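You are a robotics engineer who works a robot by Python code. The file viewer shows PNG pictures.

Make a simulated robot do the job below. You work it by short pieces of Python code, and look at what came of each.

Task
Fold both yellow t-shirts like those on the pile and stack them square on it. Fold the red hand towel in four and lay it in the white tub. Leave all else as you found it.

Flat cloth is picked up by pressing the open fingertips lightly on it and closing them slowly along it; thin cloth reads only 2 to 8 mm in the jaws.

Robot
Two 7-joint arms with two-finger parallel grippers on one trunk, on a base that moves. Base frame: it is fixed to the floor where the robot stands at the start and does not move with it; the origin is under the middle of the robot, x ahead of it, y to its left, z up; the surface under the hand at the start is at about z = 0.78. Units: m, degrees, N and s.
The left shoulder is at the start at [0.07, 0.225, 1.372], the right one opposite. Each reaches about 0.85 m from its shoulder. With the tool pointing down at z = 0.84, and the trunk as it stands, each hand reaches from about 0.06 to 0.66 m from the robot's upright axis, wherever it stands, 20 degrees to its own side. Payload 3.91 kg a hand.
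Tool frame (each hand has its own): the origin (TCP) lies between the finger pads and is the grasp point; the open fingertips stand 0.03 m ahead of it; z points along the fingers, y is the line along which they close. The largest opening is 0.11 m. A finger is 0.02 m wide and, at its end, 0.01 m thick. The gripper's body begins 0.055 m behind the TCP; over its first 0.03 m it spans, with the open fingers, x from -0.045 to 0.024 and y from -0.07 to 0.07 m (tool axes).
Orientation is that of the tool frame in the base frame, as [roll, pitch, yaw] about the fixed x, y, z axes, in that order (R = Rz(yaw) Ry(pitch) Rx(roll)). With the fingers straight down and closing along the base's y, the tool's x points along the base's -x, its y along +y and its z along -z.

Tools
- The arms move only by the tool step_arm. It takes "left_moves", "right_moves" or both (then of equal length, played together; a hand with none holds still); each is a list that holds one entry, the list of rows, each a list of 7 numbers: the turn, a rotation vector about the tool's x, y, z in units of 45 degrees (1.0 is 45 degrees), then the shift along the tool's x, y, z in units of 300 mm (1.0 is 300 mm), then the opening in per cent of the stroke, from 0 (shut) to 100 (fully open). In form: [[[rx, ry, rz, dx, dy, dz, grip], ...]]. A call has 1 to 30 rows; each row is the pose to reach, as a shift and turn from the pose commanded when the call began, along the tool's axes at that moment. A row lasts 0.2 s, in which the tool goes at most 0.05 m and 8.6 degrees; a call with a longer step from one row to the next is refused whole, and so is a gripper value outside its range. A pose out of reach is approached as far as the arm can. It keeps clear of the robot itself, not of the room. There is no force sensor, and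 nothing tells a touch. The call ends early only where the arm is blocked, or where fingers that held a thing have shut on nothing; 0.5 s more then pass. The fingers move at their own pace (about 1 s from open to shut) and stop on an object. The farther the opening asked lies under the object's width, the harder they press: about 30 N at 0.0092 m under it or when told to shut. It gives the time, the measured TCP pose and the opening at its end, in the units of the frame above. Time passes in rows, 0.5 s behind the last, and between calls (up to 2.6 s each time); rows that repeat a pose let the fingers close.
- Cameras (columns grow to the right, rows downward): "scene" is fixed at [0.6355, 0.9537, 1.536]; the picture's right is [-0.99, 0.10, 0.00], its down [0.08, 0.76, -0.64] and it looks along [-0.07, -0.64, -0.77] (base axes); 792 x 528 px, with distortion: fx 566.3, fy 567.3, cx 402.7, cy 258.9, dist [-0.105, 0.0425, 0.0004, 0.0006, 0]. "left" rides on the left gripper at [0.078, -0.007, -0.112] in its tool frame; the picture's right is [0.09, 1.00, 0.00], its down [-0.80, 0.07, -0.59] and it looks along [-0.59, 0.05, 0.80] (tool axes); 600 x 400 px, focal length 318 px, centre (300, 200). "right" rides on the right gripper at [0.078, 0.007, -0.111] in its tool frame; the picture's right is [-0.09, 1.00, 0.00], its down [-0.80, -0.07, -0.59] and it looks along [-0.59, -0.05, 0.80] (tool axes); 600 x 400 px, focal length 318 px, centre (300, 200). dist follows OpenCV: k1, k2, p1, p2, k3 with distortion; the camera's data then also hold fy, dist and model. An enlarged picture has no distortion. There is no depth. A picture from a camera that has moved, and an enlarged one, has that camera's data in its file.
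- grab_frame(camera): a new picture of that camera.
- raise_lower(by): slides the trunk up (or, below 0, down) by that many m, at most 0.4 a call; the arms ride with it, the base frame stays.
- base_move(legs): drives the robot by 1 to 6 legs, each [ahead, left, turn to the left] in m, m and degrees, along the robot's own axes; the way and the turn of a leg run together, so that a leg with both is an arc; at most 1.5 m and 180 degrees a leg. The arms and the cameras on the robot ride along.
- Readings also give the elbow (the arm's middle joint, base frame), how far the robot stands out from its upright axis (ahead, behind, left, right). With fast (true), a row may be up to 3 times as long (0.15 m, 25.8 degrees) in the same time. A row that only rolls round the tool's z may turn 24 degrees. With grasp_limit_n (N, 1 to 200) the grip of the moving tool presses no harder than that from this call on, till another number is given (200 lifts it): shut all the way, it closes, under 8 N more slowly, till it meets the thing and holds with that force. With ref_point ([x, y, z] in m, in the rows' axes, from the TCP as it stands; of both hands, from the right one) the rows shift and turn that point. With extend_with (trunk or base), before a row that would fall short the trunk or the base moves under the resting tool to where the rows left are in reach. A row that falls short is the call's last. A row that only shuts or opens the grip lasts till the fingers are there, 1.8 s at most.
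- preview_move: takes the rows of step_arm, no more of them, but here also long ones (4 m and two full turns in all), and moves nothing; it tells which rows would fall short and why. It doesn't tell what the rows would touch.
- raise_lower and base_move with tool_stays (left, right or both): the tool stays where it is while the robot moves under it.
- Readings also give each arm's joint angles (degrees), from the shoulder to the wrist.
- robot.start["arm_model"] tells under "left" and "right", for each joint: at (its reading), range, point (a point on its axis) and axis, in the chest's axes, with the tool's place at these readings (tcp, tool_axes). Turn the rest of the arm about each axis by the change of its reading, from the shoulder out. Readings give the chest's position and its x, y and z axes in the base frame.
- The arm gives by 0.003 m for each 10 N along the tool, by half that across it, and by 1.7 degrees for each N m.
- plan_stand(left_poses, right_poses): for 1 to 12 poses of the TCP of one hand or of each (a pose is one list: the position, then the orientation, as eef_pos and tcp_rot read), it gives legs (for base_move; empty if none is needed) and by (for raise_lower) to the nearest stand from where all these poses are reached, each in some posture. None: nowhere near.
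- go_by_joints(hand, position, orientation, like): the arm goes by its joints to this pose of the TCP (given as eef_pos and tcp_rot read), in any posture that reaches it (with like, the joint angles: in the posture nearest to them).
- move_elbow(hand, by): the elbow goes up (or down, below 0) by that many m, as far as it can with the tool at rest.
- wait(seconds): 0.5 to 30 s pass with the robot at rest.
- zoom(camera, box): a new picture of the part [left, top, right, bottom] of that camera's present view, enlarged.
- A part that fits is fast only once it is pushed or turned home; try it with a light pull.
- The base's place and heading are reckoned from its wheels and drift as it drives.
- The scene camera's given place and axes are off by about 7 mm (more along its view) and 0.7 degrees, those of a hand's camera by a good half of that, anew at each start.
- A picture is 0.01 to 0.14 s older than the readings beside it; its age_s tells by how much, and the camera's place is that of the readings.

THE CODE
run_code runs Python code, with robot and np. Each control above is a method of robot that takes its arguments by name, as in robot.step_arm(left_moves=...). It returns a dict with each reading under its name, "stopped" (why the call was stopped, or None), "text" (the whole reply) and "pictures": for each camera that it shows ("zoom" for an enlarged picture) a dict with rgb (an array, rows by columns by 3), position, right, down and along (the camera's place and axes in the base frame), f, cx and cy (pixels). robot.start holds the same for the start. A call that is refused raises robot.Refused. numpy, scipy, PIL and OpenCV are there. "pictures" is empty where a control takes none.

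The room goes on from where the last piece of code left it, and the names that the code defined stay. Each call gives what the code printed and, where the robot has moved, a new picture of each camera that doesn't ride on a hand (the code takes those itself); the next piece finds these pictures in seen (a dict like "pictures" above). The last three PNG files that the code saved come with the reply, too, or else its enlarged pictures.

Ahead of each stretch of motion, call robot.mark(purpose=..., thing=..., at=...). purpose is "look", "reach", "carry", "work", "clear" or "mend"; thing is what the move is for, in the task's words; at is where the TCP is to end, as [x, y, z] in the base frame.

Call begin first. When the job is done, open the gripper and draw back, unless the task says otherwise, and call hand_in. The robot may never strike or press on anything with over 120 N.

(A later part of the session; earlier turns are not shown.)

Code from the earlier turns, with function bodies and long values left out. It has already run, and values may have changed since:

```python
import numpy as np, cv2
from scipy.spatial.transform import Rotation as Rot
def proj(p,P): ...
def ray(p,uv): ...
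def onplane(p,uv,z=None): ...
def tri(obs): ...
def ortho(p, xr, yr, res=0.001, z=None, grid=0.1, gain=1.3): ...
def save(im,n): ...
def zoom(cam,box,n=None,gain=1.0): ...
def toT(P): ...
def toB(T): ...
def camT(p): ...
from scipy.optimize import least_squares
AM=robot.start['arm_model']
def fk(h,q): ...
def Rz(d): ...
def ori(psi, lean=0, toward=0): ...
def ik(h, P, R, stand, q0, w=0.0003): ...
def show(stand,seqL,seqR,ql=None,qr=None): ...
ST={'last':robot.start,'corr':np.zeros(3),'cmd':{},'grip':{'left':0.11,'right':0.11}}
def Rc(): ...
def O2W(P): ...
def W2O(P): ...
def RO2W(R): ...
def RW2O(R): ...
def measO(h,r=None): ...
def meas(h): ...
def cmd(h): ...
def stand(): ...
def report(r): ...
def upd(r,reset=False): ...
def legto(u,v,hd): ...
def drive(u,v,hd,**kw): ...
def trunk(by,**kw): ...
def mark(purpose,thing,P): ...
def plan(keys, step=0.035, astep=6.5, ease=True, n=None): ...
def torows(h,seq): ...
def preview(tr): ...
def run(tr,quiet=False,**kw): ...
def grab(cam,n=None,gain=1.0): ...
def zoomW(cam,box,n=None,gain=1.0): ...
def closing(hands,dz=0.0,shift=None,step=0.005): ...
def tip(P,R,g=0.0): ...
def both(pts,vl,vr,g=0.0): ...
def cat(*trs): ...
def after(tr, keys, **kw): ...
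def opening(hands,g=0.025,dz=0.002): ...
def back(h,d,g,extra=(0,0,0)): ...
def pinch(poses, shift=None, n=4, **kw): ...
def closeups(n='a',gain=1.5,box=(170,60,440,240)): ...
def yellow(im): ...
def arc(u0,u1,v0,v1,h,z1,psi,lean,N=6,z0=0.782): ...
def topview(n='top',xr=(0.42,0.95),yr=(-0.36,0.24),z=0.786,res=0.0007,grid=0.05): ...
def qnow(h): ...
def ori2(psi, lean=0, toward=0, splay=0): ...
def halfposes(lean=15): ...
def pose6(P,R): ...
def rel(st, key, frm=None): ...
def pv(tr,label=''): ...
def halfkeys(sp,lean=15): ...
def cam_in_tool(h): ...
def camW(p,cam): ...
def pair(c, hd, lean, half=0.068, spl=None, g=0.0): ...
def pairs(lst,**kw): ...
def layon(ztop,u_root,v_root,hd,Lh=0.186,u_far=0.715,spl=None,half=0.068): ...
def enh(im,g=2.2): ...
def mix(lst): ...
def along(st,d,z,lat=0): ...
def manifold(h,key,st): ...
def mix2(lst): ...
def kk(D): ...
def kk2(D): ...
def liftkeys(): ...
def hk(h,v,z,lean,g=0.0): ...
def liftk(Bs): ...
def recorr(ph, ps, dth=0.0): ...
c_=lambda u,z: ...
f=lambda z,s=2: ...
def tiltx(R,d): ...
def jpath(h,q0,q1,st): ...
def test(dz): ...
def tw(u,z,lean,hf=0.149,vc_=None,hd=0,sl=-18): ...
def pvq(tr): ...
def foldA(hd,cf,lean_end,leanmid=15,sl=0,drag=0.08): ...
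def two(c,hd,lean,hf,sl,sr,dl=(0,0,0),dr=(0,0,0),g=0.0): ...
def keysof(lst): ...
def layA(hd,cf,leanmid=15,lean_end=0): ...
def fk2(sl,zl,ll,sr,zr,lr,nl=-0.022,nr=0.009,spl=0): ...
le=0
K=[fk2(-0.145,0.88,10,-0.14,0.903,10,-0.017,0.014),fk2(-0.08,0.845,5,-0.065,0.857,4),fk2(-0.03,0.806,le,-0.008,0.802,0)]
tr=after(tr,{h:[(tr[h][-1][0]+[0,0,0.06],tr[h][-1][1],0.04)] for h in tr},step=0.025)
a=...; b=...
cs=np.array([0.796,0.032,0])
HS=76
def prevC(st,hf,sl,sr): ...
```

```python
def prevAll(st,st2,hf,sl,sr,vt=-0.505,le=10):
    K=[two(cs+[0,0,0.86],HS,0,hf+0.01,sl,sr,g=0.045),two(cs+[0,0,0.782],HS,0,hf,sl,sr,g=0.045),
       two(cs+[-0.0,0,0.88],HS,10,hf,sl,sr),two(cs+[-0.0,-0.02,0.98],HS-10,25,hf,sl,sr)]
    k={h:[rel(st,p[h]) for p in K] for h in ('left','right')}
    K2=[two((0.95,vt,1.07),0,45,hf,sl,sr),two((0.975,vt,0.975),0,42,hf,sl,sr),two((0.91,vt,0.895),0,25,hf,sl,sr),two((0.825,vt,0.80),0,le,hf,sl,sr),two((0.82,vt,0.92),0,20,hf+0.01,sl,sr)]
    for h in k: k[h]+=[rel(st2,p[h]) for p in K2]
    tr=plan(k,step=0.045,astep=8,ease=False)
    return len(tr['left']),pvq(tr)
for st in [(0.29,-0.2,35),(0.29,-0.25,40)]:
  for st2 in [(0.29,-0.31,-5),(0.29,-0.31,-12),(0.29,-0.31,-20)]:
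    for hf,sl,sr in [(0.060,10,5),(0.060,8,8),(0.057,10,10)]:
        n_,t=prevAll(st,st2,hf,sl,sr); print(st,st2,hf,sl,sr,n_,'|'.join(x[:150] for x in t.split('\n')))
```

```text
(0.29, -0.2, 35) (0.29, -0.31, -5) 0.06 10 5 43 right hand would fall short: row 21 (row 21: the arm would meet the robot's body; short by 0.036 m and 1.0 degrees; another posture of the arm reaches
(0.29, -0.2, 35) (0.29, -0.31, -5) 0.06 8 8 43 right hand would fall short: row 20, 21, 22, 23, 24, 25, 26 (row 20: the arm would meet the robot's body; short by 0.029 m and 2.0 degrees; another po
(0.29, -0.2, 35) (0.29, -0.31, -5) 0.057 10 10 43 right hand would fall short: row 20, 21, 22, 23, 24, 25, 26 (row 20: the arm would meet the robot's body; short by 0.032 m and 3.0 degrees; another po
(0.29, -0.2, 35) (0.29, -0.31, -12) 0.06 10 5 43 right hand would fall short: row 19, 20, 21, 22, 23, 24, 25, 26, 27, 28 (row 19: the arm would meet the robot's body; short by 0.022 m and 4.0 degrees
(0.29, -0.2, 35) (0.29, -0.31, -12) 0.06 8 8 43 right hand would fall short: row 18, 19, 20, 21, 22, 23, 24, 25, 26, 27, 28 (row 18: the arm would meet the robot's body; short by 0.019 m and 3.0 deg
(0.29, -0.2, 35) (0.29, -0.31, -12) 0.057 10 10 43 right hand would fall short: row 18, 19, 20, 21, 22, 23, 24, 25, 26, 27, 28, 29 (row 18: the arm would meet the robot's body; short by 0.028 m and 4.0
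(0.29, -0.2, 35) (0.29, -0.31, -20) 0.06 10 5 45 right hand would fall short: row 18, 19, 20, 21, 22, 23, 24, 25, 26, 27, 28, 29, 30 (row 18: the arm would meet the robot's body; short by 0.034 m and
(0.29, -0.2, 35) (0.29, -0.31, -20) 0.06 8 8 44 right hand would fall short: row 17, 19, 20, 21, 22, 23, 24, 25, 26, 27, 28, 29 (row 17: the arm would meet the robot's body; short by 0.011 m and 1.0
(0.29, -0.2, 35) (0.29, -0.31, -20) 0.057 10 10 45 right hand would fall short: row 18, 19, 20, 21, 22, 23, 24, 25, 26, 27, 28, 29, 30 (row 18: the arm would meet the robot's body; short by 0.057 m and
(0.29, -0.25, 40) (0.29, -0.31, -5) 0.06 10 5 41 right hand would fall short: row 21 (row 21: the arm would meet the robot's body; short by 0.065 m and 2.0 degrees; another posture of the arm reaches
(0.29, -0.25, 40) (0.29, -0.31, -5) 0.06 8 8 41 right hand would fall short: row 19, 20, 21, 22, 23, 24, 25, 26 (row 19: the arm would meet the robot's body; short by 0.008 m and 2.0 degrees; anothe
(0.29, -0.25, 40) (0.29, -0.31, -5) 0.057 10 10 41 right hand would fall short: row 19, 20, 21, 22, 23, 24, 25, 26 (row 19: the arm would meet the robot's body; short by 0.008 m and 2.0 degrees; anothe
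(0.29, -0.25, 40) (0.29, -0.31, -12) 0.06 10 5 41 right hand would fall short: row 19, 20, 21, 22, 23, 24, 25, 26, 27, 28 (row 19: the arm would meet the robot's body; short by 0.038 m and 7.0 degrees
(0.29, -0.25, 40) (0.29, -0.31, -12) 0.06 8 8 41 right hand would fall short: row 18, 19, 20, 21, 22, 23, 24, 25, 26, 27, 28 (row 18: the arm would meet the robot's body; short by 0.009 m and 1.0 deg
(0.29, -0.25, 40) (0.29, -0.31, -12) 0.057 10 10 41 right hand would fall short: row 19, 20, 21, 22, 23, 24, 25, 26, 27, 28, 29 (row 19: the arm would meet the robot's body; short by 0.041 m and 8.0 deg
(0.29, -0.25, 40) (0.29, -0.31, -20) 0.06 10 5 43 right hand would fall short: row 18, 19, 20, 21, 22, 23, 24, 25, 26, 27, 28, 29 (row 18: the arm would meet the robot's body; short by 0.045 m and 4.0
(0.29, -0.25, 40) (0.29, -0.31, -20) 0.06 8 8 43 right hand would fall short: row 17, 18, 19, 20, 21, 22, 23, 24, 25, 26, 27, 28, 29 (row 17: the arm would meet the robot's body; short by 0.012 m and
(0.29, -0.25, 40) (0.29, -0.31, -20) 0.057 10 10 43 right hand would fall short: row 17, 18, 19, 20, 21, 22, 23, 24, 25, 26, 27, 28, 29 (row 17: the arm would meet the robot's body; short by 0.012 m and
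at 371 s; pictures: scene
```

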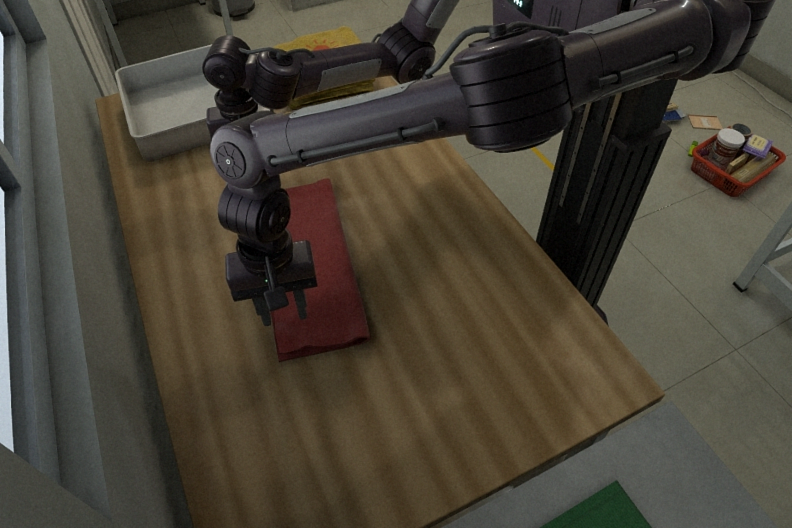

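```python
st=(0.29,-0.2,35,1.252); hf,sl,sr=0.06,8,8
pre=two(cs+[0,0,0.86],HS,0,hf+0.01,sl,sr,g=0.045)
print('R',manifold('right',pre['right'],st)); print('L',manifold('left',pre['left'],st))
st2=(0.29,-0.31,-10,1.252)
for c_,l_ in [((0.975,-0.505,0.975),42),((0.825,-0.505,0.80),10)]:
    p_=two(c_,0,l_,hf,sl,sr)
    print(c_,'R',manifold('right',p_['right'],st2)); print('  L',manifold('left',p_['left'],st2))
print(AM['right']['range'])
```

```text
R [(np.float64(1.02), [36.0, -6.0, -3.0, 65.0, 12.0, -107.0, -137.0]), (np.float64(1.03), [38.0, -10.0, 13.0, 62.0, -34.0, -108.0, -101.0]), (np.float64(1.03), [38.0, -4.0, -11.0, 62.0, 35.0, -108.0, -154.0]), (np.float64(1.04), [39.0, -10.0, 15.0, 61.0, -40.0, -108.0, -96.0]), (np.float64(1.04), [40.0, -4.0, -14.0, 59.0, 46.0, -109.0, -163.0]), (np.float64(1.07), [48.0, -10.0, 27.0, 46.0, -75.0, -112.0, -67.0]), (np.float64(1.07), [49.0, -4.0, -22.0, 44.0, 78.0, -112.0, 169.0]), (np.float64(1.21), [81.0, 15.0, -95.0, 42.0, -81.0, 8.0, -14.0]), (np.float64(1.24), [90.0, 14.0, -119.0, 50.0, -68.0, 26.0, -2.0]), (np.float64(1.28), [99.0, 11.0, -139.0, 58.0, -50.0, 39.0, 14.0])]
L [(np.float64(0.98), [19.0, -14.0, -26.0, 85.0, -4.0, -101.0, -17.0]), (np.float64(0.99), [20.0, -12.0, -31.0, 85.0, 15.0, -101.0, -31.0]), (np.float64(0.99), [23.0, -11.0, -38.0, 82.0, 40.0, -102.0, -49.0]), (np.float64(1.0), [20.0, -19.0, -13.0, 81.0, -45.0, -102.0, 14.0]), (np.float64(1.0), [29.0, -11.0, -44.0, 77.0, 65.0, -105.0, -68.0]), (np.float64(1.16), [71.0, 7.0, -81.0, 71.0, -81.0, -21.0, 100.0]), (np.float64(1.22), [84.0, 7.0, -101.0, 75.0, -69.0, -5.0, 109.0]), (np.float64(1.28), [97.0, 2.0, -120.0, 79.0, -55.0, 8.0, 120.0]), (np.float64(1.35), [112.0, -10.0, -144.0, 84.0, -28.0, 21.0, 140.0])]
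(0.975, -0.505, 0.975) R [(np.float64(1.03), [34.0, -20.0, 12.0, 81.0, 14.0, -74.0, -125.0]), (np.float64(1.03), [38.0, 5.0, -4.0, 76.0, -49.0, -64.0, -48.0]), (np.float64(1.06), [43.0, 16.0, -18.0, 74.0, -56.0, -53.0, -28.0]), (np.float64(1.1), [52.0, 26.0, -37.0, 74.0, -56.0, -40.0, -12.0]), (np.float64(1.14), [63.0, 33.0, -58.0, 75.0, -52.0, -29.0, 1.0]), (np.float64(1.2), [76.0, 37.0, -80.0, 76.0, -46.0, -20.0, 14.0]), (np.float64(1.25), [91.0, 36.0, -104.0, 78.0, -38.0, -11.0, 27.0]), (np.float64(1.32), [108.0, 28.0, -133.0, 80.0, -23.0, -3.0, 45.0])]
  L [(np.float64(1.03), [37.0, -15.0, -29.0, 71.0, 42.0, -67.0, -94.0]), (np.float64(1.03), [38.0, -7.0, -36.0, 74.0, 24.0, -73.0, -70.0]), (np.float64(1.04), [36.0, -20.0, -25.0, 69.0, 48.0, -64.0, -104.0]), (np.float64(1.04), [40.0, -2.0, -38.0, 75.0, 7.0, -74.0, -51.0]), (np.float64(1.05), [44.0, 2.0, -40.0, 75.0, -14.0, -74.0, -29.0]), (np.float64(1.08), [53.0, 6.0, -47.0, 72.0, -39.0, -69.0, 1.0]), (np.float64(1.13), [63.0, 9.0, -59.0, 69.0, -52.0, -61.0, 22.0]), (np.float64(1.21), [81.0, 10.0, -86.0, 67.0, -57.0, -41.0, 49.0]), (np.float64(1.27), [94.0, 7.0, -106.0, 68.0, -54.0, -27.0, 65.0]), (np.float64(1.32), [104.0, 1.0, -125.0, 70.0, -47.0, -15.0, 79.0]), (np.float64(1.36), [114.0, -9.0, -144.0, 72.0, -35.0, -4.0, 96.0])]
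(0.825, -0.505, 0.8) R [(np.float64(0.98), [19.0, -9.0, 1.0, 80.0, 16.0, -91.0, -115.0]), (np.float64(0.98), [19.0, -9.0, 5.0, 81.0, -5.0, -91.0, -98.0]), (np.float64(0.98), [21.0, -10.0, -1.0, 78.0, 34.0, -91.0, -131.0]), (np.float64(0.98), [22.0, -7.0, 11.0, 77.0, -42.0, -90.0, -67.0]), (np.float64(0.99), [22.0, -10.0, -2.0, 76.0, 45.0, -90.0, -140.0]), (np.float64(1.0), [27.0, -13.0, -1.0, 70.0, 67.0, -87.0, -162.0]), (np.float64(1.01), [31.0, 3.0, 3.0, 65.0, -81.0, -79.0, -24.0]), (np.float64(1.05), [41.0, 21.0, -31.0, 65.0, -81.0, -48.0, -1.0]), (np.float64(1.09), [51.0, 29.0, -55.0, 67.0, -75.0, -30.0, 9.0]), (np.float64(1.13), [62.0, 33.0, -75.0, 70.0, -68.0, -17.0, 17.0]), (np.float64(1.18), [75.0, 33.0, -98.0, 73.0, -58.0, -5.0, 27.0]), (np.float64(1.23), [87.0, 30.0, -120.0, 76.0, -47.0, 5.0, 38.0]), (np.float64(1.28), [98.0, 23.0, -140.0, 78.0, -31.0, 13.0, 52.0])]
  L [(np.float64(0.99), [21.0, -15.0, -28.0, 71.0, 26.0, -84.0, -76.0]), (np.float64(0.99), [21.0, -12.0, -27.0, 73.0, 7.0, -85.0, -59.0]), (np.float64(0.99), [23.0, -10.0, -25.0, 73.0, -14.0, -84.0, -40.0]), (np.float64(0.99), [25.0, -9.0, -24.0, 70.0, -33.0, -83.0, -22.0]), (np.float64(1.0), [23.0, -20.0, -26.0, 67.0, 47.0, -81.0, -97.0]), (np.float64(1.01), [33.0, -6.0, -27.0, 64.0, -57.0, -77.0, 4.0]), (np.float64(1.07), [51.0, 3.0, -56.0, 58.0, -72.0, -50.0, 38.0]), (np.float64(1.11), [61.0, 6.0, -75.0, 59.0, -69.0, -33.0, 50.0]), (np.float64(1.17), [74.0, 5.0, -99.0, 62.0, -62.0, -15.0, 64.0]), (np.float64(1.23), [87.0, -0.0, -122.0, 66.0, -49.0, 1.0, 80.0]), (np.float64(1.28), [98.0, -9.0, -144.0, 70.0, -31.0, 13.0, 99.0])]
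[[-66.0, 170.0], [-23.0, 147.0], [-147.0, 147.0], [2.0, 144.0], [-84.0, 84.0], [-115.0, 115.0], [-172.0, 172.0]]
at 371 s; pictures: none, as the robot has not moved
```

```python
def sweep(h,q0,q1,st,N=10):
    Rc=Rz(st[2]); o=np.array([st[0],st[1],st[3]])
    for t in np.linspace(0,1,N+1):
        q=np.array(q0)*(1-t)+np.array(q1)*t; a_,b_,pts=fk(h,q); P=Rc@a_+o; R=Rc@b_
        body=np.array([[x,y,z] for x in(-0.045,0.024) for y in(-0.07,0.07) for z in(-0.055,)]+[[0.1,0,-0.11],[0,0.03,0.03],[0,-0.03,0.03]])@R.T+P
        print(round(t,1),P.round(3),'minz %.3f maxu %.3f'%(body[:,2].min(),body[:,0].max()),'dir',R[:,2].round(2),'elb',(Rc@pts[3]+o).round(2))
q0=ST['last']['right_joint angles']
pre=two(cs+[0,0,0.89],HS,0,hf+0.01,sl,sr,g=0.045)
q1,e_,a_,_=ik('right',pre['right'][0],pre['right'][1],st,np.array([92,14,-119,52,-68,26,-2.])); print(q1,e_,a_)
sweep('right',q0,q1,st)
```

```text
[  93.978   15.375 -118.24    53.001  -70.339   27.129   -1.059] 9.918936008620954e-07 0.00014850657521442114
0.0 [ 0.86  -0.094  0.888] minz 0.857 maxu 0.933 dir [ 0.01  0.01 -1.  ] elb [ 0.61 -0.31  0.98]
0.1 [ 0.902 -0.028  0.921] minz 0.884 maxu 0.952 dir [ 0.34 -0.01 -0.94] elb [ 0.63 -0.29  1.  ]
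0.2 [0.923 0.052 0.961] minz 0.922 maxu 0.959 dir [ 0.6   0.11 -0.8 ] elb [ 0.66 -0.28  1.02]
0.3 [0.915 0.135 0.995] minz 0.956 maxu 0.945 dir [ 0.71  0.32 -0.63] elb [ 0.68 -0.26  1.05]
0.4 [0.884 0.206 1.009] minz 0.966 maxu 0.904 dir [ 0.67  0.54 -0.51] elb [ 0.7  -0.25  1.07]
0.5 [0.843 0.249 0.997] minz 0.952 maxu 0.871 dir [ 0.51  0.7  -0.5 ] elb [ 0.71 -0.24  1.1 ]
0.6 [0.81  0.257 0.964] minz 0.925 maxu 0.866 dir [ 0.32  0.75 -0.59] elb [ 0.73 -0.23  1.13]
0.7 [0.799 0.229 0.924] minz 0.883 maxu 0.877 dir [ 0.15  0.66 -0.73] elb [ 0.74 -0.23  1.16]
0.8 [0.811 0.17  0.895] minz 0.855 maxu 0.905 dir [ 0.03  0.48 -0.88] elb [ 0.74 -0.23  1.2 ]
0.9 [0.838 0.094 0.892] minz 0.856 maxu 0.944 dir [-0.05  0.24 -0.97] elb [ 0.75 -0.23  1.23]
1.0 [0.868 0.014 0.92 ] minz 0.890 maxu 0.979 dir [-0.14  0.03 -0.99] elb [ 0.75 -0.23  1.26]
at 371 s; pictures: none, as the robot has not moved
```

```python
mark('reach','red hand towel',(0.86,0.02,0.89))
drive(0.29,-0.2,35)
topview('top',xr=(0.6,1.0),yr=(-0.25,0.32))
a=grab('left'); b=grab('right')
save(np.clip(np.hstack([a['rgb'],b['rgb']])*1.6,0,255).astype(np.uint8),'h.png')
```

```text
left tcp [0.718 0.224 0.889] err mm [0. 0. 0.] deg 0.0 w 0.0407 q [94.0, 9.5, -121.7, 59.5, -64.4, 18.3, 38.8] elb [0.44 0.22 1.26]
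right tcp [ 0.865 -0.088  0.884] err mm [0. 0. 0.] deg 0.0 w 0.0409 q [21.8, 10.2, -15.2, 88.3, 42.0, -112.1, -105.0] elb [ 0.61 -0.31  0.98]
stand [ 0.289 -0.203 35.5    1.252] t 373.1
at 373 s; pictures: scene, top.png, h.png
```

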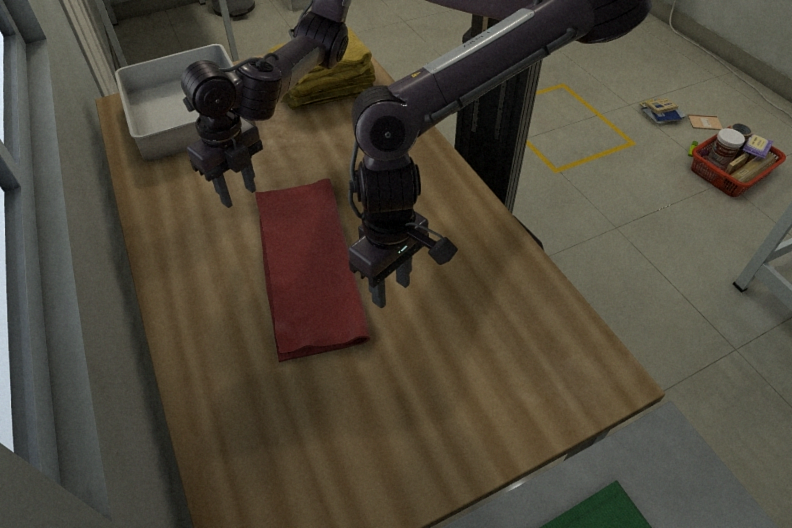

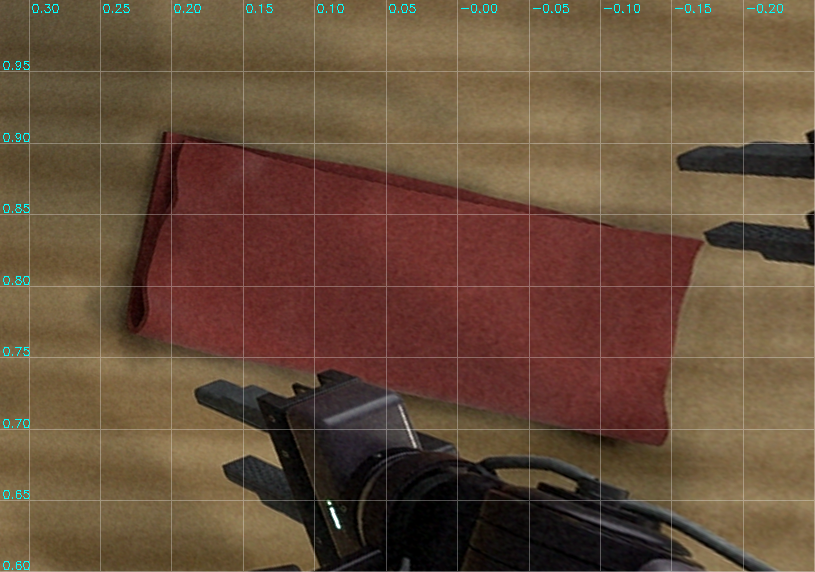

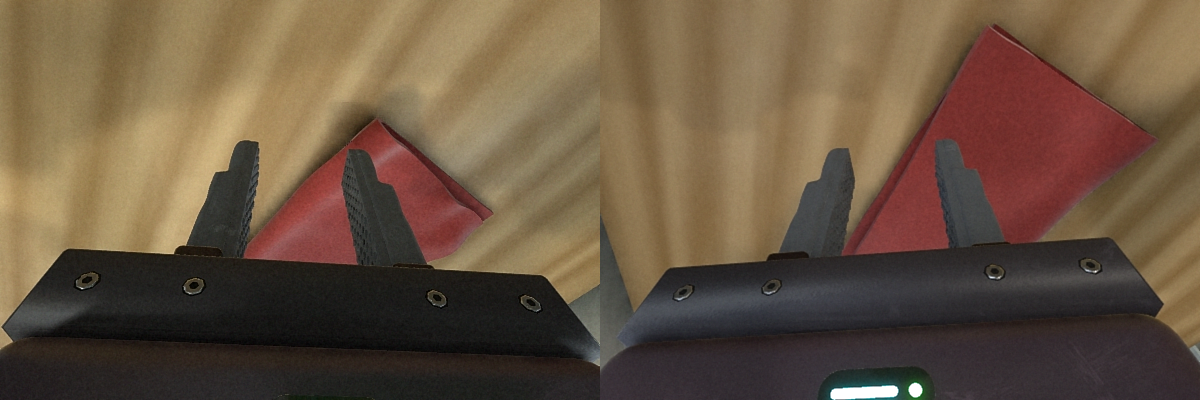

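```python
now=np.vstack([onplane(a,[(493,215),(378,120)],0.786),onplane(b,[(394,23),(557,138)],0.786)])
ref=np.array([[0.908,0.207,0.786],[0.764,0.236,0.786],[0.821,-0.165,0.786],[0.688,-0.138,0.786]])
print(now.round(4)); print((now-ref).round(4))
save(np.hstack([ortho(a,(0.62,0.98),(0.0,0.3),0.0006,z=0.786,grid=0.05,gain=1.6),ortho(b,(0.62,0.98),(-0.24,0.1),0.0006,z=0.786,grid=0.05,gain=1.6)]),'o.png')
```

```text
[[ 0.905  0.212  0.786]
 [ 0.77   0.24   0.786]
 [ 0.825 -0.158  0.786]
 [ 0.681 -0.124  0.786]]
[[-0.003  0.005  0.   ]
 [ 0.006  0.004  0.   ]
 [ 0.004  0.007  0.   ]
 [-0.006  0.014  0.   ]]
at 373 s; pictures: o.png
```

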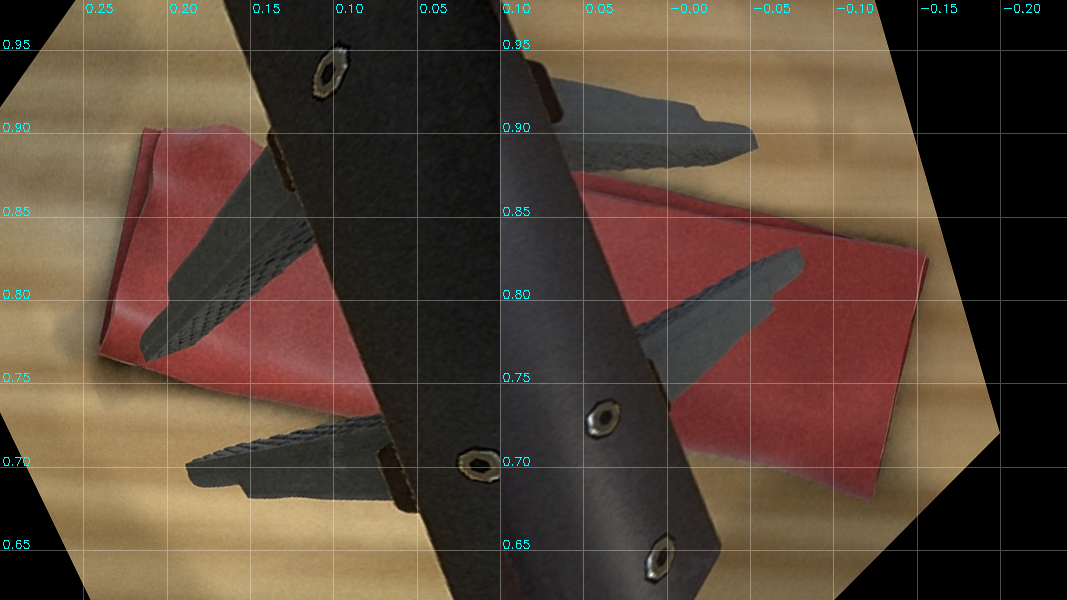

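```python
cs=np.array([0.7935,0.0415,0]); HS=77.3; hf,sl,sr=0.057,10,10
tA=plan(keysof([two(cs+[0,0,0.835],HS,0,hf+0.003,sl,sr,g=0.045)]))
g_=two(cs+[0,0,0.7822],HS,0,hf,sl,sr,g=0.045)
stn=stand()
LIFT=[two(cs+[0,0,0.7822],HS,0,hf,sl,sr),two(cs+[0,0,0.88],HS,10,hf,sl,sr),two(cs+[0.0,-0.02,0.98],HS-10,25,hf,sl,sr),two(cs+[0.01,-0.03,1.07],stn[2]+12,42,hf,sl,sr)]
tB=after(tA,keysof(LIFT))
print(pvq(tB))
```

```text
every row is in reach
at 373 s; pictures: scene
```

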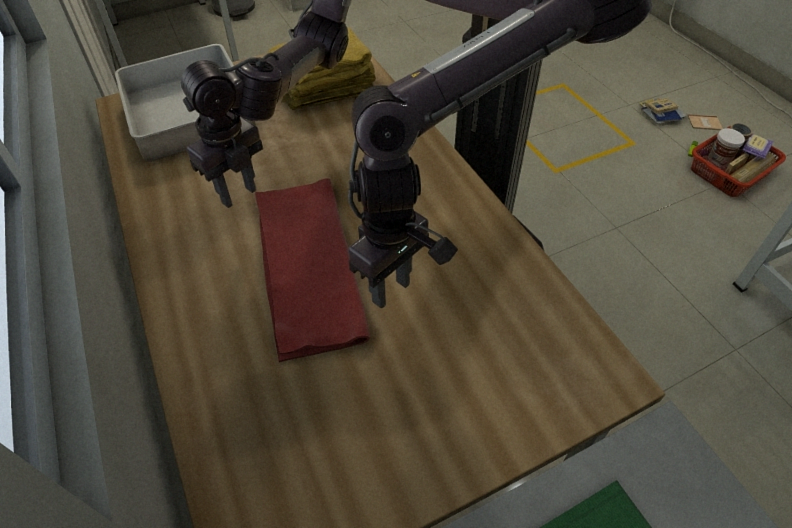

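```python
mark('reach','red hand towel',g_['right'][0])
run(tA)
a=grab('left'); b=grab('right')
def overlay(p,pts,gain=1.6):
    im=np.clip(p['rgb']*gain,0,255).astype(np.uint8).copy()
    for P in pts:
        u_,v_=proj(p,np.array(P)); cv2.circle(im,(int(round(u_)),int(round(v_))),2,(0,255,0),-1)
    return im
pts=[]
for h in g_:
    P,R,g=g_[h]; T=P+0.03*R[:,2]; T[2]=0.787
    nn=Rz(HS)@np.array([0,1.,0]); dd=Rz(HS)@np.array([1.,0,0])
    pts+=[T+dd*s*0.0275+nn*t*0.01 for s in(-1,1) for t in(-1,1)]
save(np.hstack([overlay(a,pts),overlay(b,pts)]),'h.png')
save(np.vstack([ortho(a,(0.66,0.94),(-0.2,0.28),0.0006,z=0.786,grid=0.05,gain=1.6),ortho(b,(0.66,0.94),(-0.2,0.28),0.0006,z=0.786,grid=0.05,gain=1.6)]),'o.png')
```

```text
left tcp [0.729 0.056 0.865] err mm [-0.6  0.6  0.4] deg 0.1 w 0.0437 q [81.0, 7.9, -102.2, 75.6, -65.1, -9.0, 109.0] elb [0.45 0.21 1.2 ]
right tcp [0.857 0.028 0.865] err mm [-0.4  1.3  0.3] deg 0.3 w 0.0439 q [34.7, -7.5, -3.4, 63.5, 14.8, -104.8, -139.6] elb [ 0.61 -0.2   1.02]
stand [ 0.29  -0.203 35.5    1.255] t 376.3
at 376 s; pictures: scene, h.png, o.png
```

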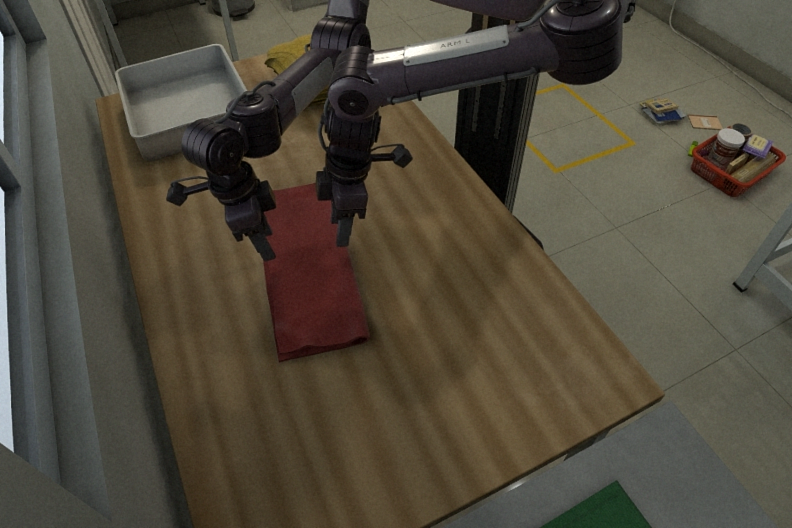

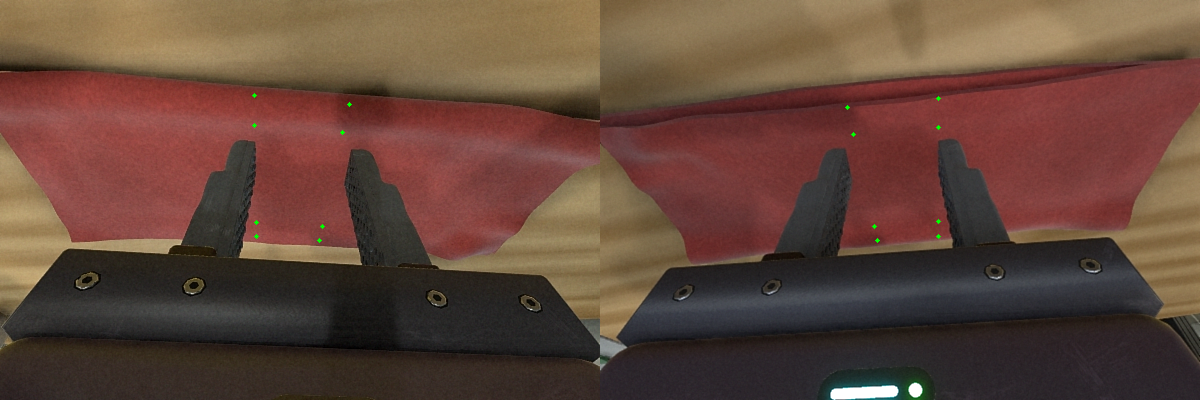

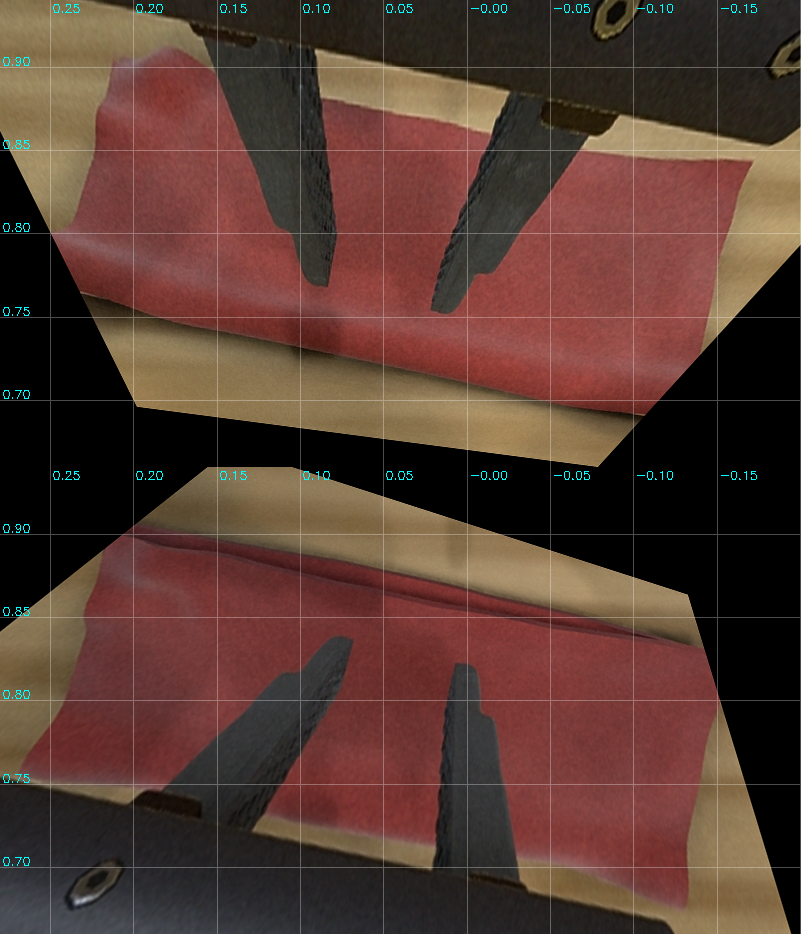

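```python
poses={h:(g_[h][0]+0.03*g_[h][1][:,2],g_[h][1],0.045) for h in g_}
tr=pinch(poses,n=4)
if pv(tr):
    mark('reach','red hand towel',g_['right'][0])
    run(tr)
    a,b=closeups('a',1.8,box=(130,40,470,266))
    topview('top',xr=(0.6,1.0),yr=(-0.25,0.32))
```

```text
16 rows: every row is in reach
left tcp [0.733 0.056 0.816] err mm [0.2 0.7 4.1] deg 0.6 w 0.0066 q [75.8, 5.3, -104.7, 68.5, -59.7, -10.4, 104.1] elb [0.45 0.2  1.18]
right tcp [0.855 0.03  0.817] err mm [0.3 2.1 4.9] deg 0.4 w 0.0096 q [34.3, -8.5, -0.9, 56.3, 12.6, -96.6, -139.2] elb [ 0.6  -0.2   1.02]
stand [ 0.29  -0.203 35.5    1.255] t 386.3
at 386 s; pictures: scene, a.png, top.png
```

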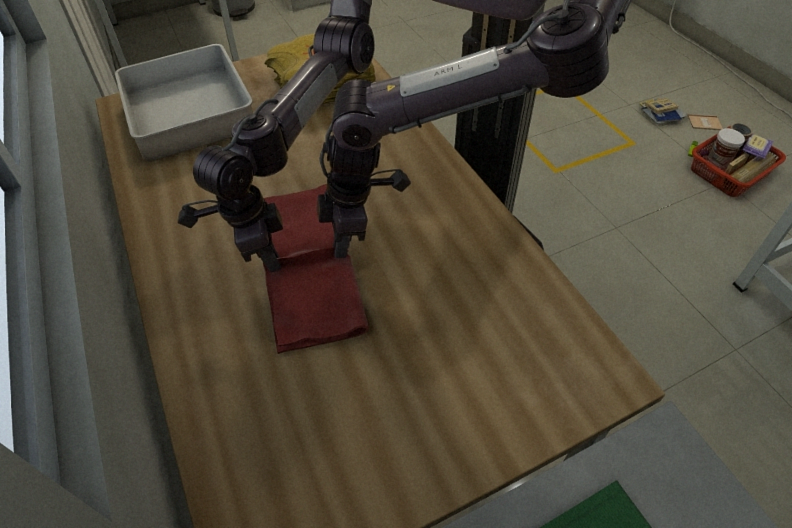

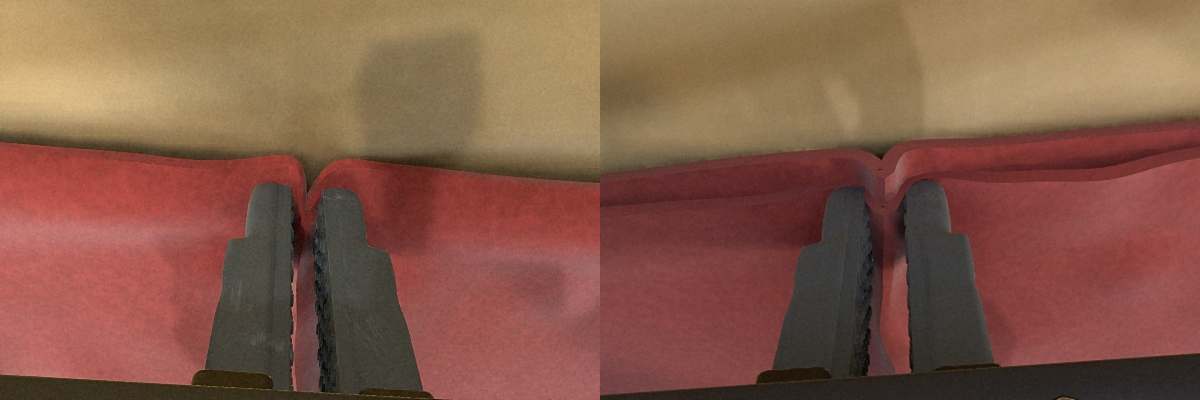

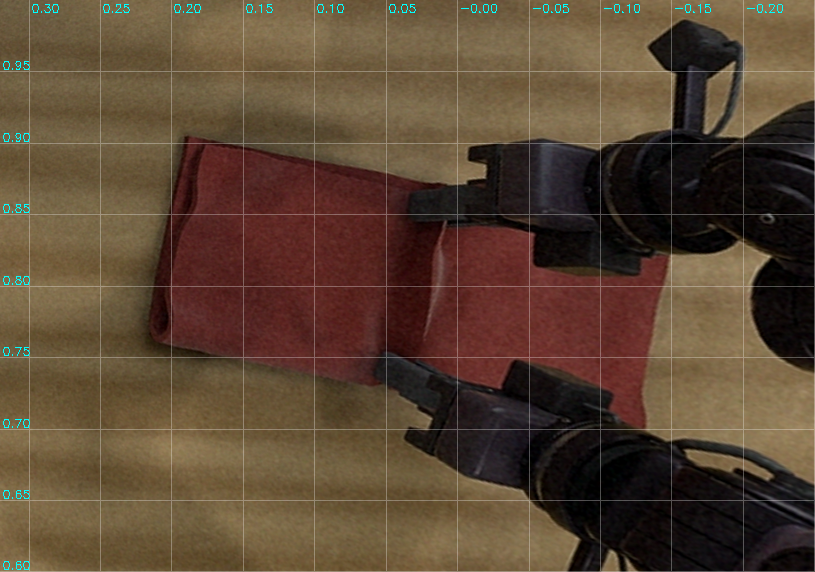

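```python
stn=stand(); st2=(0.29,-0.31,-10)
cc=along(stn,0.63,1.06,-0.06); print(cc)
CAR=two(cc,stn[2]+10,42,hf,sl,sr)
print(manifold('right',CAR['right'],stn))
LIFT=[two(cs+[0,0,0.86],HS,4,hf,sl,sr),two(cs+[0.01,0.015,0.96],HS-6,20,hf,sl,sr),CAR]
tL=plan(keysof(LIFT),step=0.025,astep=5); pv(tL)
T2=[two((0.975,-0.505,0.975),0,42,hf,sl,sr),two((0.91,-0.505,0.895),0,25,hf,sl,sr),two((0.825,-0.505,0.80),0,10,hf,sl,sr)]
print(pvq(after(tL,{h:[rel(st2,p[h]) for p in T2] for h in('left','right')})))
zt=zoomW('scene',[100,30,270,175],'z',1.5)
save(np.hstack([ortho(zt,(0.72,1.08),(-0.70,-0.30),0.0007,z=0.85,grid=0.05,gain=1.5),ortho(zt,(0.72,1.08),(-0.70,-0.30),0.0007,z=0.784,grid=0.05,gain=1.5)]),'o.png')
```

```text
[0.837 0.114 1.06 ]
[(np.float64(1.01), [27.0, -19.0, 7.0, 103.0, -13.0, -91.0, -95.0]), (np.float64(1.01), [28.0, -16.0, -3.0, 103.0, 28.0, -91.0, -126.0]), (np.float64(1.02), [29.0, -20.0, 12.0, 102.0, -34.0, -92.0, -80.0]), (np.float64(1.02), [31.0, -14.0, -7.0, 100.0, 47.0, -92.0, -141.0]), (np.float64(1.03), [37.0, -11.0, -12.0, 94.0, 81.0, -95.0, -168.0]), (np.float64(1.1), [52.0, 28.0, -29.0, 94.0, -81.0, -44.0, 12.0]), (np.float64(1.16), [63.0, 39.0, -49.0, 96.0, -71.0, -33.0, 20.0]), (np.float64(1.21), [78.0, 45.0, -69.0, 98.0, -62.0, -24.0, 27.0]), (np.float64(1.26), [92.0, 46.0, -88.0, 99.0, -54.0, -18.0, 34.0]), (np.float64(1.37), [120.0, 39.0, -126.0, 102.0, -35.0, -7.0, 49.0]), (np.float64(1.39), [-55.0, 144.0, 46.0, 102.0, -30.0, -5.0, 52.0]), (np.float64(1.39), [126.0, 35.0, -135.0, 103.0, -29.0, -5.0, 53.0])]
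 18 rows: every row is in reach
right hand would fall short: row 18, 19, 20, 21, 22, 23, 24, 25, 26, 27, 28, 29, 30 (row 18: the arm would meet the robot's body; short by 0.011 m and 0.0 degrees; another posture of the arm reaches the last pose; with extend_with the robot looks for a place from which the rows are in reach)
at 386 s; pictures: scene, z.png, o.png
```

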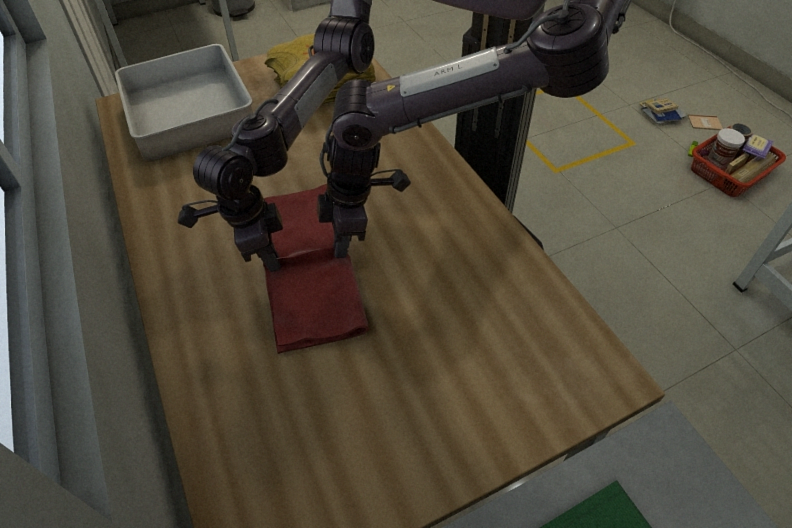

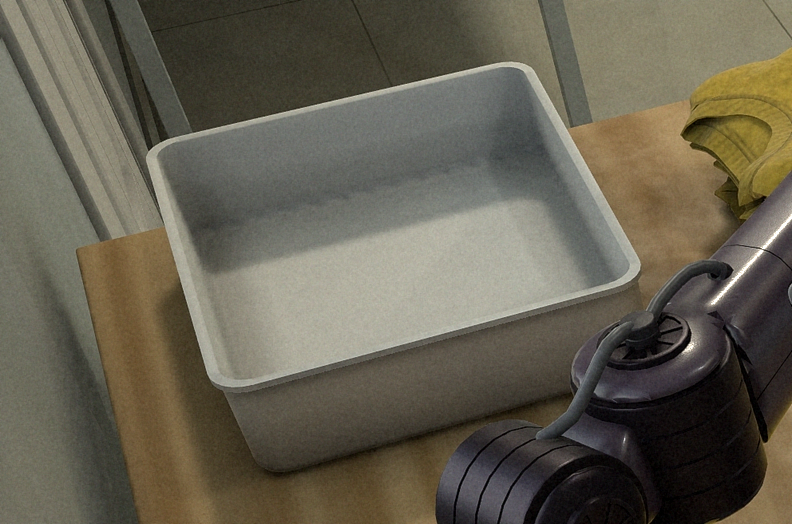

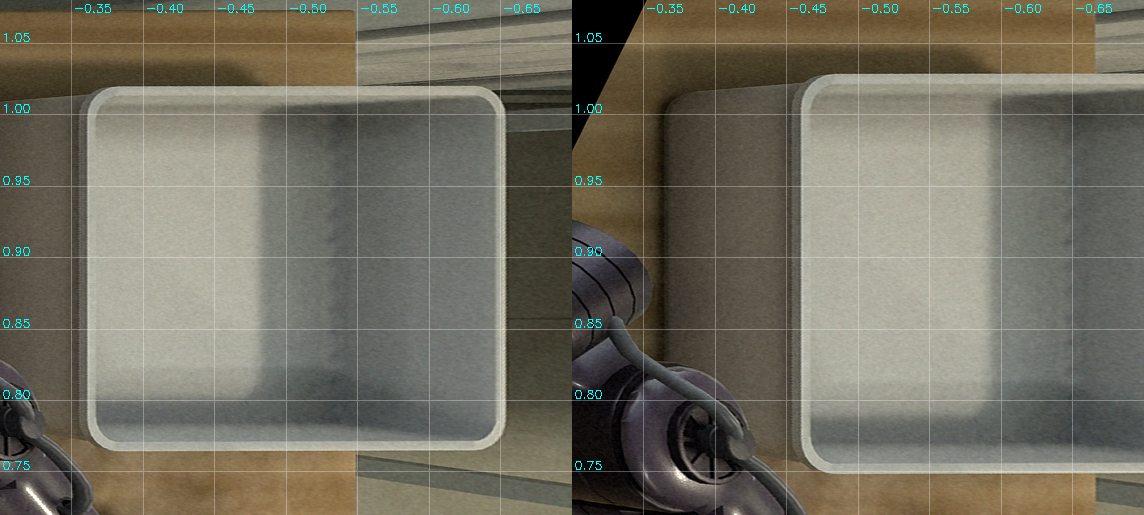

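```python
rgR=np.array(AM['right']['range'])
def track(h,key,st,q0,N=60):
    # follow the self-motion of the arm toward j7 increasing, without limits
    Rc=Rz(st[2]); p=Rc.T@(np.array(key[0])-np.array([st[0],st[1],st[3]])); Rt=Rc.T@key[1]
    def f(q,j7):
        a_,b_,_=fk(h,np.r_[q,j7]); return np.r_[(a_-p)*10,Rot.from_matrix(b_@Rt.T).as_rotvec()*2]
    q=np.array(q0[:6],float); out=[]
    for j7 in np.linspace(q0[6],35,N):
        s=least_squares(f,q,args=(j7,),x_scale=30); q=s.x
        out.append(np.r_[q,j7,fk(h,np.r_[q,j7])[2][3][2]+st[3],s.cost])
    return np.array(out)
for d_,lat,z_,rh,ln in [(0.63,-0.06,1.06,10,42),(0.69,-0.076,1.06,10,42),(0.69,-0.076,1.06,10,55),(0.69,-0.076,1.0,10,45),(0.66,-0.076,1.05,10,60),(0.69,-0.076,1.05,0,50),(0.69,-0.076,1.05,20,50)]:
    key=two(along(stn,d_,z_,lat),stn[2]+rh,ln,hf,sl,sr)['right']
    q0,e_,a_,_=ik('right',key[0],key[1],stn,np.array([28,-16,-3,90,10,-85,-120.]))
    o=track('right',key,stn,q0,30)
    print((d_,lat,z_,rh,ln),'start',q0.round(0),'j2min %.0f j5min %.0f'%(o[:,1].min(),o[:,4].min()),'elb',o[[0,-1],7].round(2),'min elb %.3f'%o[:,7].min(),'cost %.1e'%o[:,8].max())
```

```text
(0.63, -0.06, 1.06, 10, 42) start [  27.  -17.    0.  103.   14.  -91. -116.] j2min -28 j5min -105 elb [1.01 1.27] min elb 1.009 cost 1.3e-03
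(0.69, -0.076, 1.06, 10, 42) start [  38.  -18.    8.   89.   12.  -86. -119.] j2min -18 j5min -78 elb [1.04 1.31] min elb 1.038 cost 9.0e-16
(0.69, -0.076, 1.06, 10, 55) start [  29.  -20.   15.   96.  -18.  -73. -100.] j2min -20 j5min -55 elb [1.02 1.33] min elb 1.009 cost 5.1e-16
(0.69, -0.076, 1.0, 10, 45) start [  30.  -20.   13.   89.   -1.  -76. -114.] j2min -20 j5min -60 elb [1.02 1.3 ] min elb 1.012 cost 9.1e-16
(0.66, -0.076, 1.05, 10, 60) start [ 21. -20.  15. 104. -29. -67. -93.] j2min -20 j5min -46 elb [1.   1.34] min elb 0.984 cost 6.8e-16
(0.69, -0.076, 1.05, 0, 50) start [  27.  -16.   -1.   97.   18.  -74. -113.] j2min -16 j5min -57 elb [1.01 1.26] min elb 0.999 cost 8.9e-16
(0.69, -0.076, 1.05, 20, 50) start [ 40. -20.  28.  85. -41. -80. -93.] j2min -20 j5min -70 elb [1.05 1.35] min elb 1.044 cost 9.7e-17
at 386 s; pictures: none, as the robot has not moved
```

```python
cc=along(stn,0.68,1.055,-0.076); print(cc)
CAR=two(cc,stn[2]+5,50,hf,sl,sr)
LIFT=[two(cs+[0,0,0.86],HS,4,hf,sl,sr),two(cs+[0.015,0.015,0.965],HS-8,22,hf,sl,sr),CAR]
tL=plan(keysof(LIFT),step=0.025,astep=5)
if pv(tL):
    mark('work','red hand towel',tL['right'][-1][0])
    run(tL)
    a=grab('left'); b=grab('right')
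    save(np.clip(np.hstack([a['rgb'],b['rgb']])*1.5,0,255).astype(np.uint8),'h.png')
    zs=zoomW('scene',[120,100,360,340],'z',1.6)
```

```text
[0.887 0.13  1.055]
 20 rows: right hand would fall short: row 14, 16, 17, 18, 19, 20 (row 14: the arm would meet the robot's body; short by 0.006 m and 2.0 degrees; another posture of the arm reaches the last pose; with extend_with the robot looks for a place from which the rows are in reach)
at 386 s; pictures: scene
```

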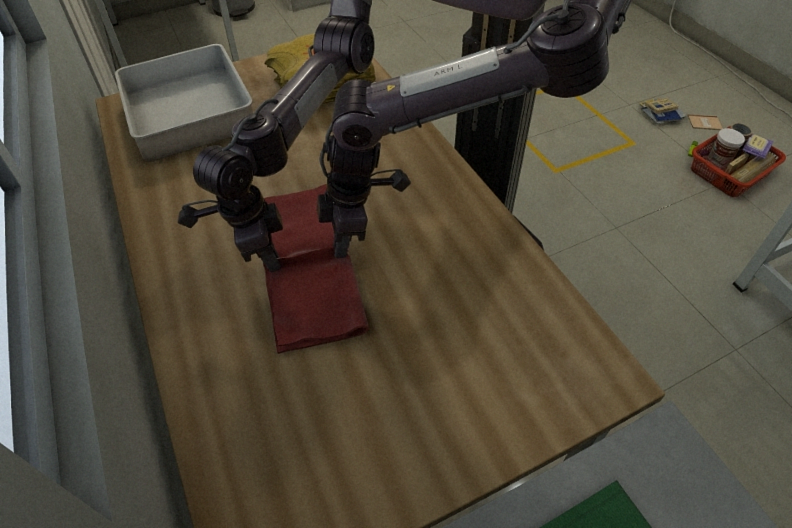

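```python
res=[]
for d_,lat,z_,rh,ln in [(0.68,-0.14,1.055,0,50),(0.68,-0.20,1.055,0,50),(0.68,-0.14,1.055,-8,50),(0.66,-0.14,1.055,0,42),(0.70,-0.14,1.055,5,45),(0.68,-0.20,1.055,10,50),(0.68,-0.08,1.055,-8,45),(0.70,-0.2,1.055,0,45)]:
    C_=two(along(stn,d_,z_,lat),stn[2]+rh,ln,hf,sl,sr); key=C_['right']
    q0,e_,a_,_=ik('right',key[0],key[1],stn,np.array([28,-16,-3,90,10,-85,-120.]))
    o=track('right',key,stn,q0,30)
    mid=(cs*0.7+along(stn,d_,0,lat)*0.3)+[0,0,0.965]
    t=plan(keysof([two(cs+[0,0,0.86],HS,4,hf,sl,sr),two(mid,HS-10,20,hf,sl,sr),C_]),step=0.025,astep=5)
    print((d_,lat,z_,rh,ln),along(stn,d_,z_,lat).round(2),'j2min %.0f j5min %.0f'%(o[:,1].min(),o[:,4].min()),'cost %.0e'%o[:,8].max(),pvq(t)[:130])
```

```text
(0.68, -0.14, 1.055, 0, 50) [0.92 0.08 1.06] j2min -18 j5min -65 cost 9e-16 right hand would fall short: row 17, 18, 19, 20, 21 (row 17: the arm would meet the robot's body; short by 0.004 m and 2.0 degrees
(0.68, -0.2, 1.055, 0, 50) [0.96 0.03 1.06] j2min -19 j5min -70 cost 4e-15 right hand would fall short: row 18, 19, 20, 21 (row 18: the arm would meet the robot's body; short by 0.01 m and 4.0 degrees; ano
(0.68, -0.14, 1.055, -8, 50) [0.92 0.08 1.06] j2min -9 j5min -62 cost 8e-16 right hand would fall short: row 19, 20, 21, 22 (row 19: the arm would meet the robot's body; short by 0.004 m and 4.0 degrees; an
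(0.66, -0.14, 1.055, 0, 42) [0.91 0.07 1.06] j2min -13 j5min -94 cost 5e-16 every row is in reach
(0.7, -0.14, 1.055, 5, 45) [0.94 0.09 1.06] j2min -17 j5min -73 cost 4e-15 right hand would fall short: row 17, 18, 19 (row 17: the arm would meet the robot's body; short by 0.01 m and 4.0 degrees; another
(0.68, -0.2, 1.055, 10, 50) [0.96 0.03 1.06] j2min -20 j5min -80 cost 4e-15 right hand would fall short: row 17, 18, 19, 20 (row 17: the arm would meet the robot's body; short by 0.015 m and 4.0 degrees; an
(0.68, -0.08, 1.055, -8, 45) [0.89 0.13 1.06] j2min -4 j5min -73 cost 4e-15 every row is in reach
(0.7, -0.2, 1.055, 0, 45) [0.98 0.04 1.06] j2min -14 j5min -75 cost 2e-15 every row is in reach
at 386 s; pictures: scene
```

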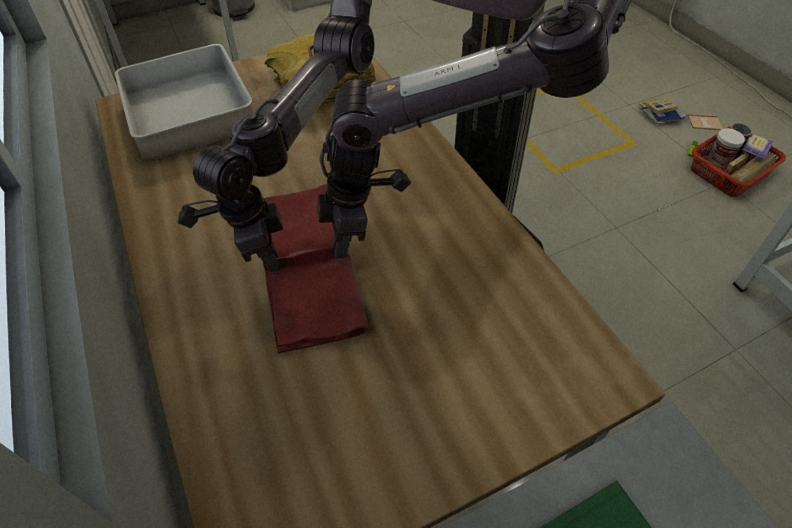

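```python
st2=(0.29,-0.31,0)
for d_,ln in [(0.68,45),(0.69,45),(0.68,43)]:
    CAR=two(along(stn,d_,1.055,-0.195),stn[2],ln,hf,sl,sr); key=CAR['right']
    q0,e_,a_,_=ik('right',key[0],key[1],stn,np.array([28,-16,-3,90,10,-85,-120.]))
    o=track('right',key,stn,q0,30)
    mid=(cs*0.7+along(stn,d_,0,-0.195)*0.3)+[0,0,0.965]
    tL=plan(keysof([two(cs+[0,0,0.86],HS,4,hf,sl,sr),two(mid,HS-10,20,hf,sl,sr),CAR]),step=0.025,astep=5)
    print(d_,ln,'j2min %.0f j5min %.0f'%(o[:,1].min(),o[:,4].min()),pvq(tL)[:200])
    print('   ',pvq(after(tL,{h:[rel(st2,p[h]) for p in T2] for h in('left','right')}))[:300])
for p_ in T2:
    for h,q in (('left',[94,7,-106,68,-54,-27,65.]),('right',[91,36,-104,78,-38,-11,27.])):
        q,e_,a_,pts=ik(h,p_[h][0],p_[h][1],(*st2,1.255),np.array(q)); print(h,q.round(0),round(e_,4),pts[3].round(2))
```

```text
0.68 45 j2min -14 j5min -81 every row is in reach
    right hand would fall short: row 20, 21, 22, 23, 24 (row 20: the arm would meet the robot's body; short by 0.008 m and 0.0 degrees; another posture of the arm reaches the last pose; with extend_with the robot looks for a place from which the rows are in reach)
0.69 45 j2min -14 j5min -77 every row is in reach
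    right hand would fall short: row 20, 21, 22, 23, 24 (row 20: the arm would meet the robot's body; short by 0.008 m and 1.0 degrees; another posture of the arm reaches the last pose; with extend_with the robot looks for a place from which the rows are in reach)
0.68 43 j2min -13 j5min -85 every row is in reach
    right hand would fall short: row 21, 22, 23, 24 (row 21: the arm would meet the robot's body; short by 0.016 m and 0.0 degrees; another posture of the arm reaches the last pose; with extend_with the robot looks for a place from which the rows are in reach)
left [  92.   -8. -107.   55.  -48.  -21.   57.] 0.0 [ 0.65 -0.15  1.26]
right [  92.   54. -105.   89.  -36.  -13.   27.] 0.0 [ 0.55 -0.77  1.26]
left [  85.  -10. -104.   51.  -55.  -12.   58.] 0.0 [ 0.65 -0.16  1.23]
right [  89.   51. -107.   87.  -46.   -6.   32.] 0.0 [ 0.56 -0.76  1.24]
left [  76.  -11. -105.   48.  -58.   -6.   59.] 0.0 [ 0.64 -0.16  1.18]
right [  81.   49. -111.   85.  -49.   -1.   35.] 0.0 [ 0.56 -0.75  1.22]
at 386 s; pictures: scene
```

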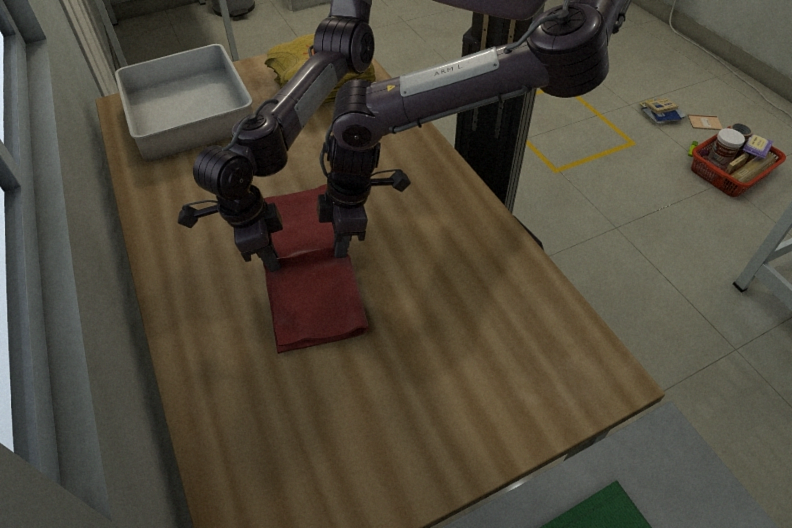

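```python
d_=0.69
CAR=two(along(stn,d_,1.055,-0.195),stn[2],45,hf,sl,sr)
mid=(cs*0.75+along(stn,d_,0,-0.195)*0.25)+[0,0,0.965]
tL=plan(keysof([two(cs+[0,0,0.86],HS,4,hf,sl,sr),two(mid,HS-10,20,hf,sl,sr),CAR]),step=0.024,astep=5)
if pv(tL):
    mark('work','red hand towel',tL['right'][-1][0])
    run(tL)
    a=grab('left'); b=grab('right')
    save(np.clip(np.hstack([a['rgb'],b['rgb']])*1.5,0,255).astype(np.uint8),'h.png')
    zs=zoomW('scene',[60,60,300,300],'z',1.6)
```

```text
21 rows: right hand would fall short: row 21 (row 21: the arm would meet the robot's body; short by 0.003 m and 1.0 degrees; another posture of the arm reaches the last pose; with extend_with the robot looks for a place from which the rows are in reach)
at 386 s; pictures: scene
```

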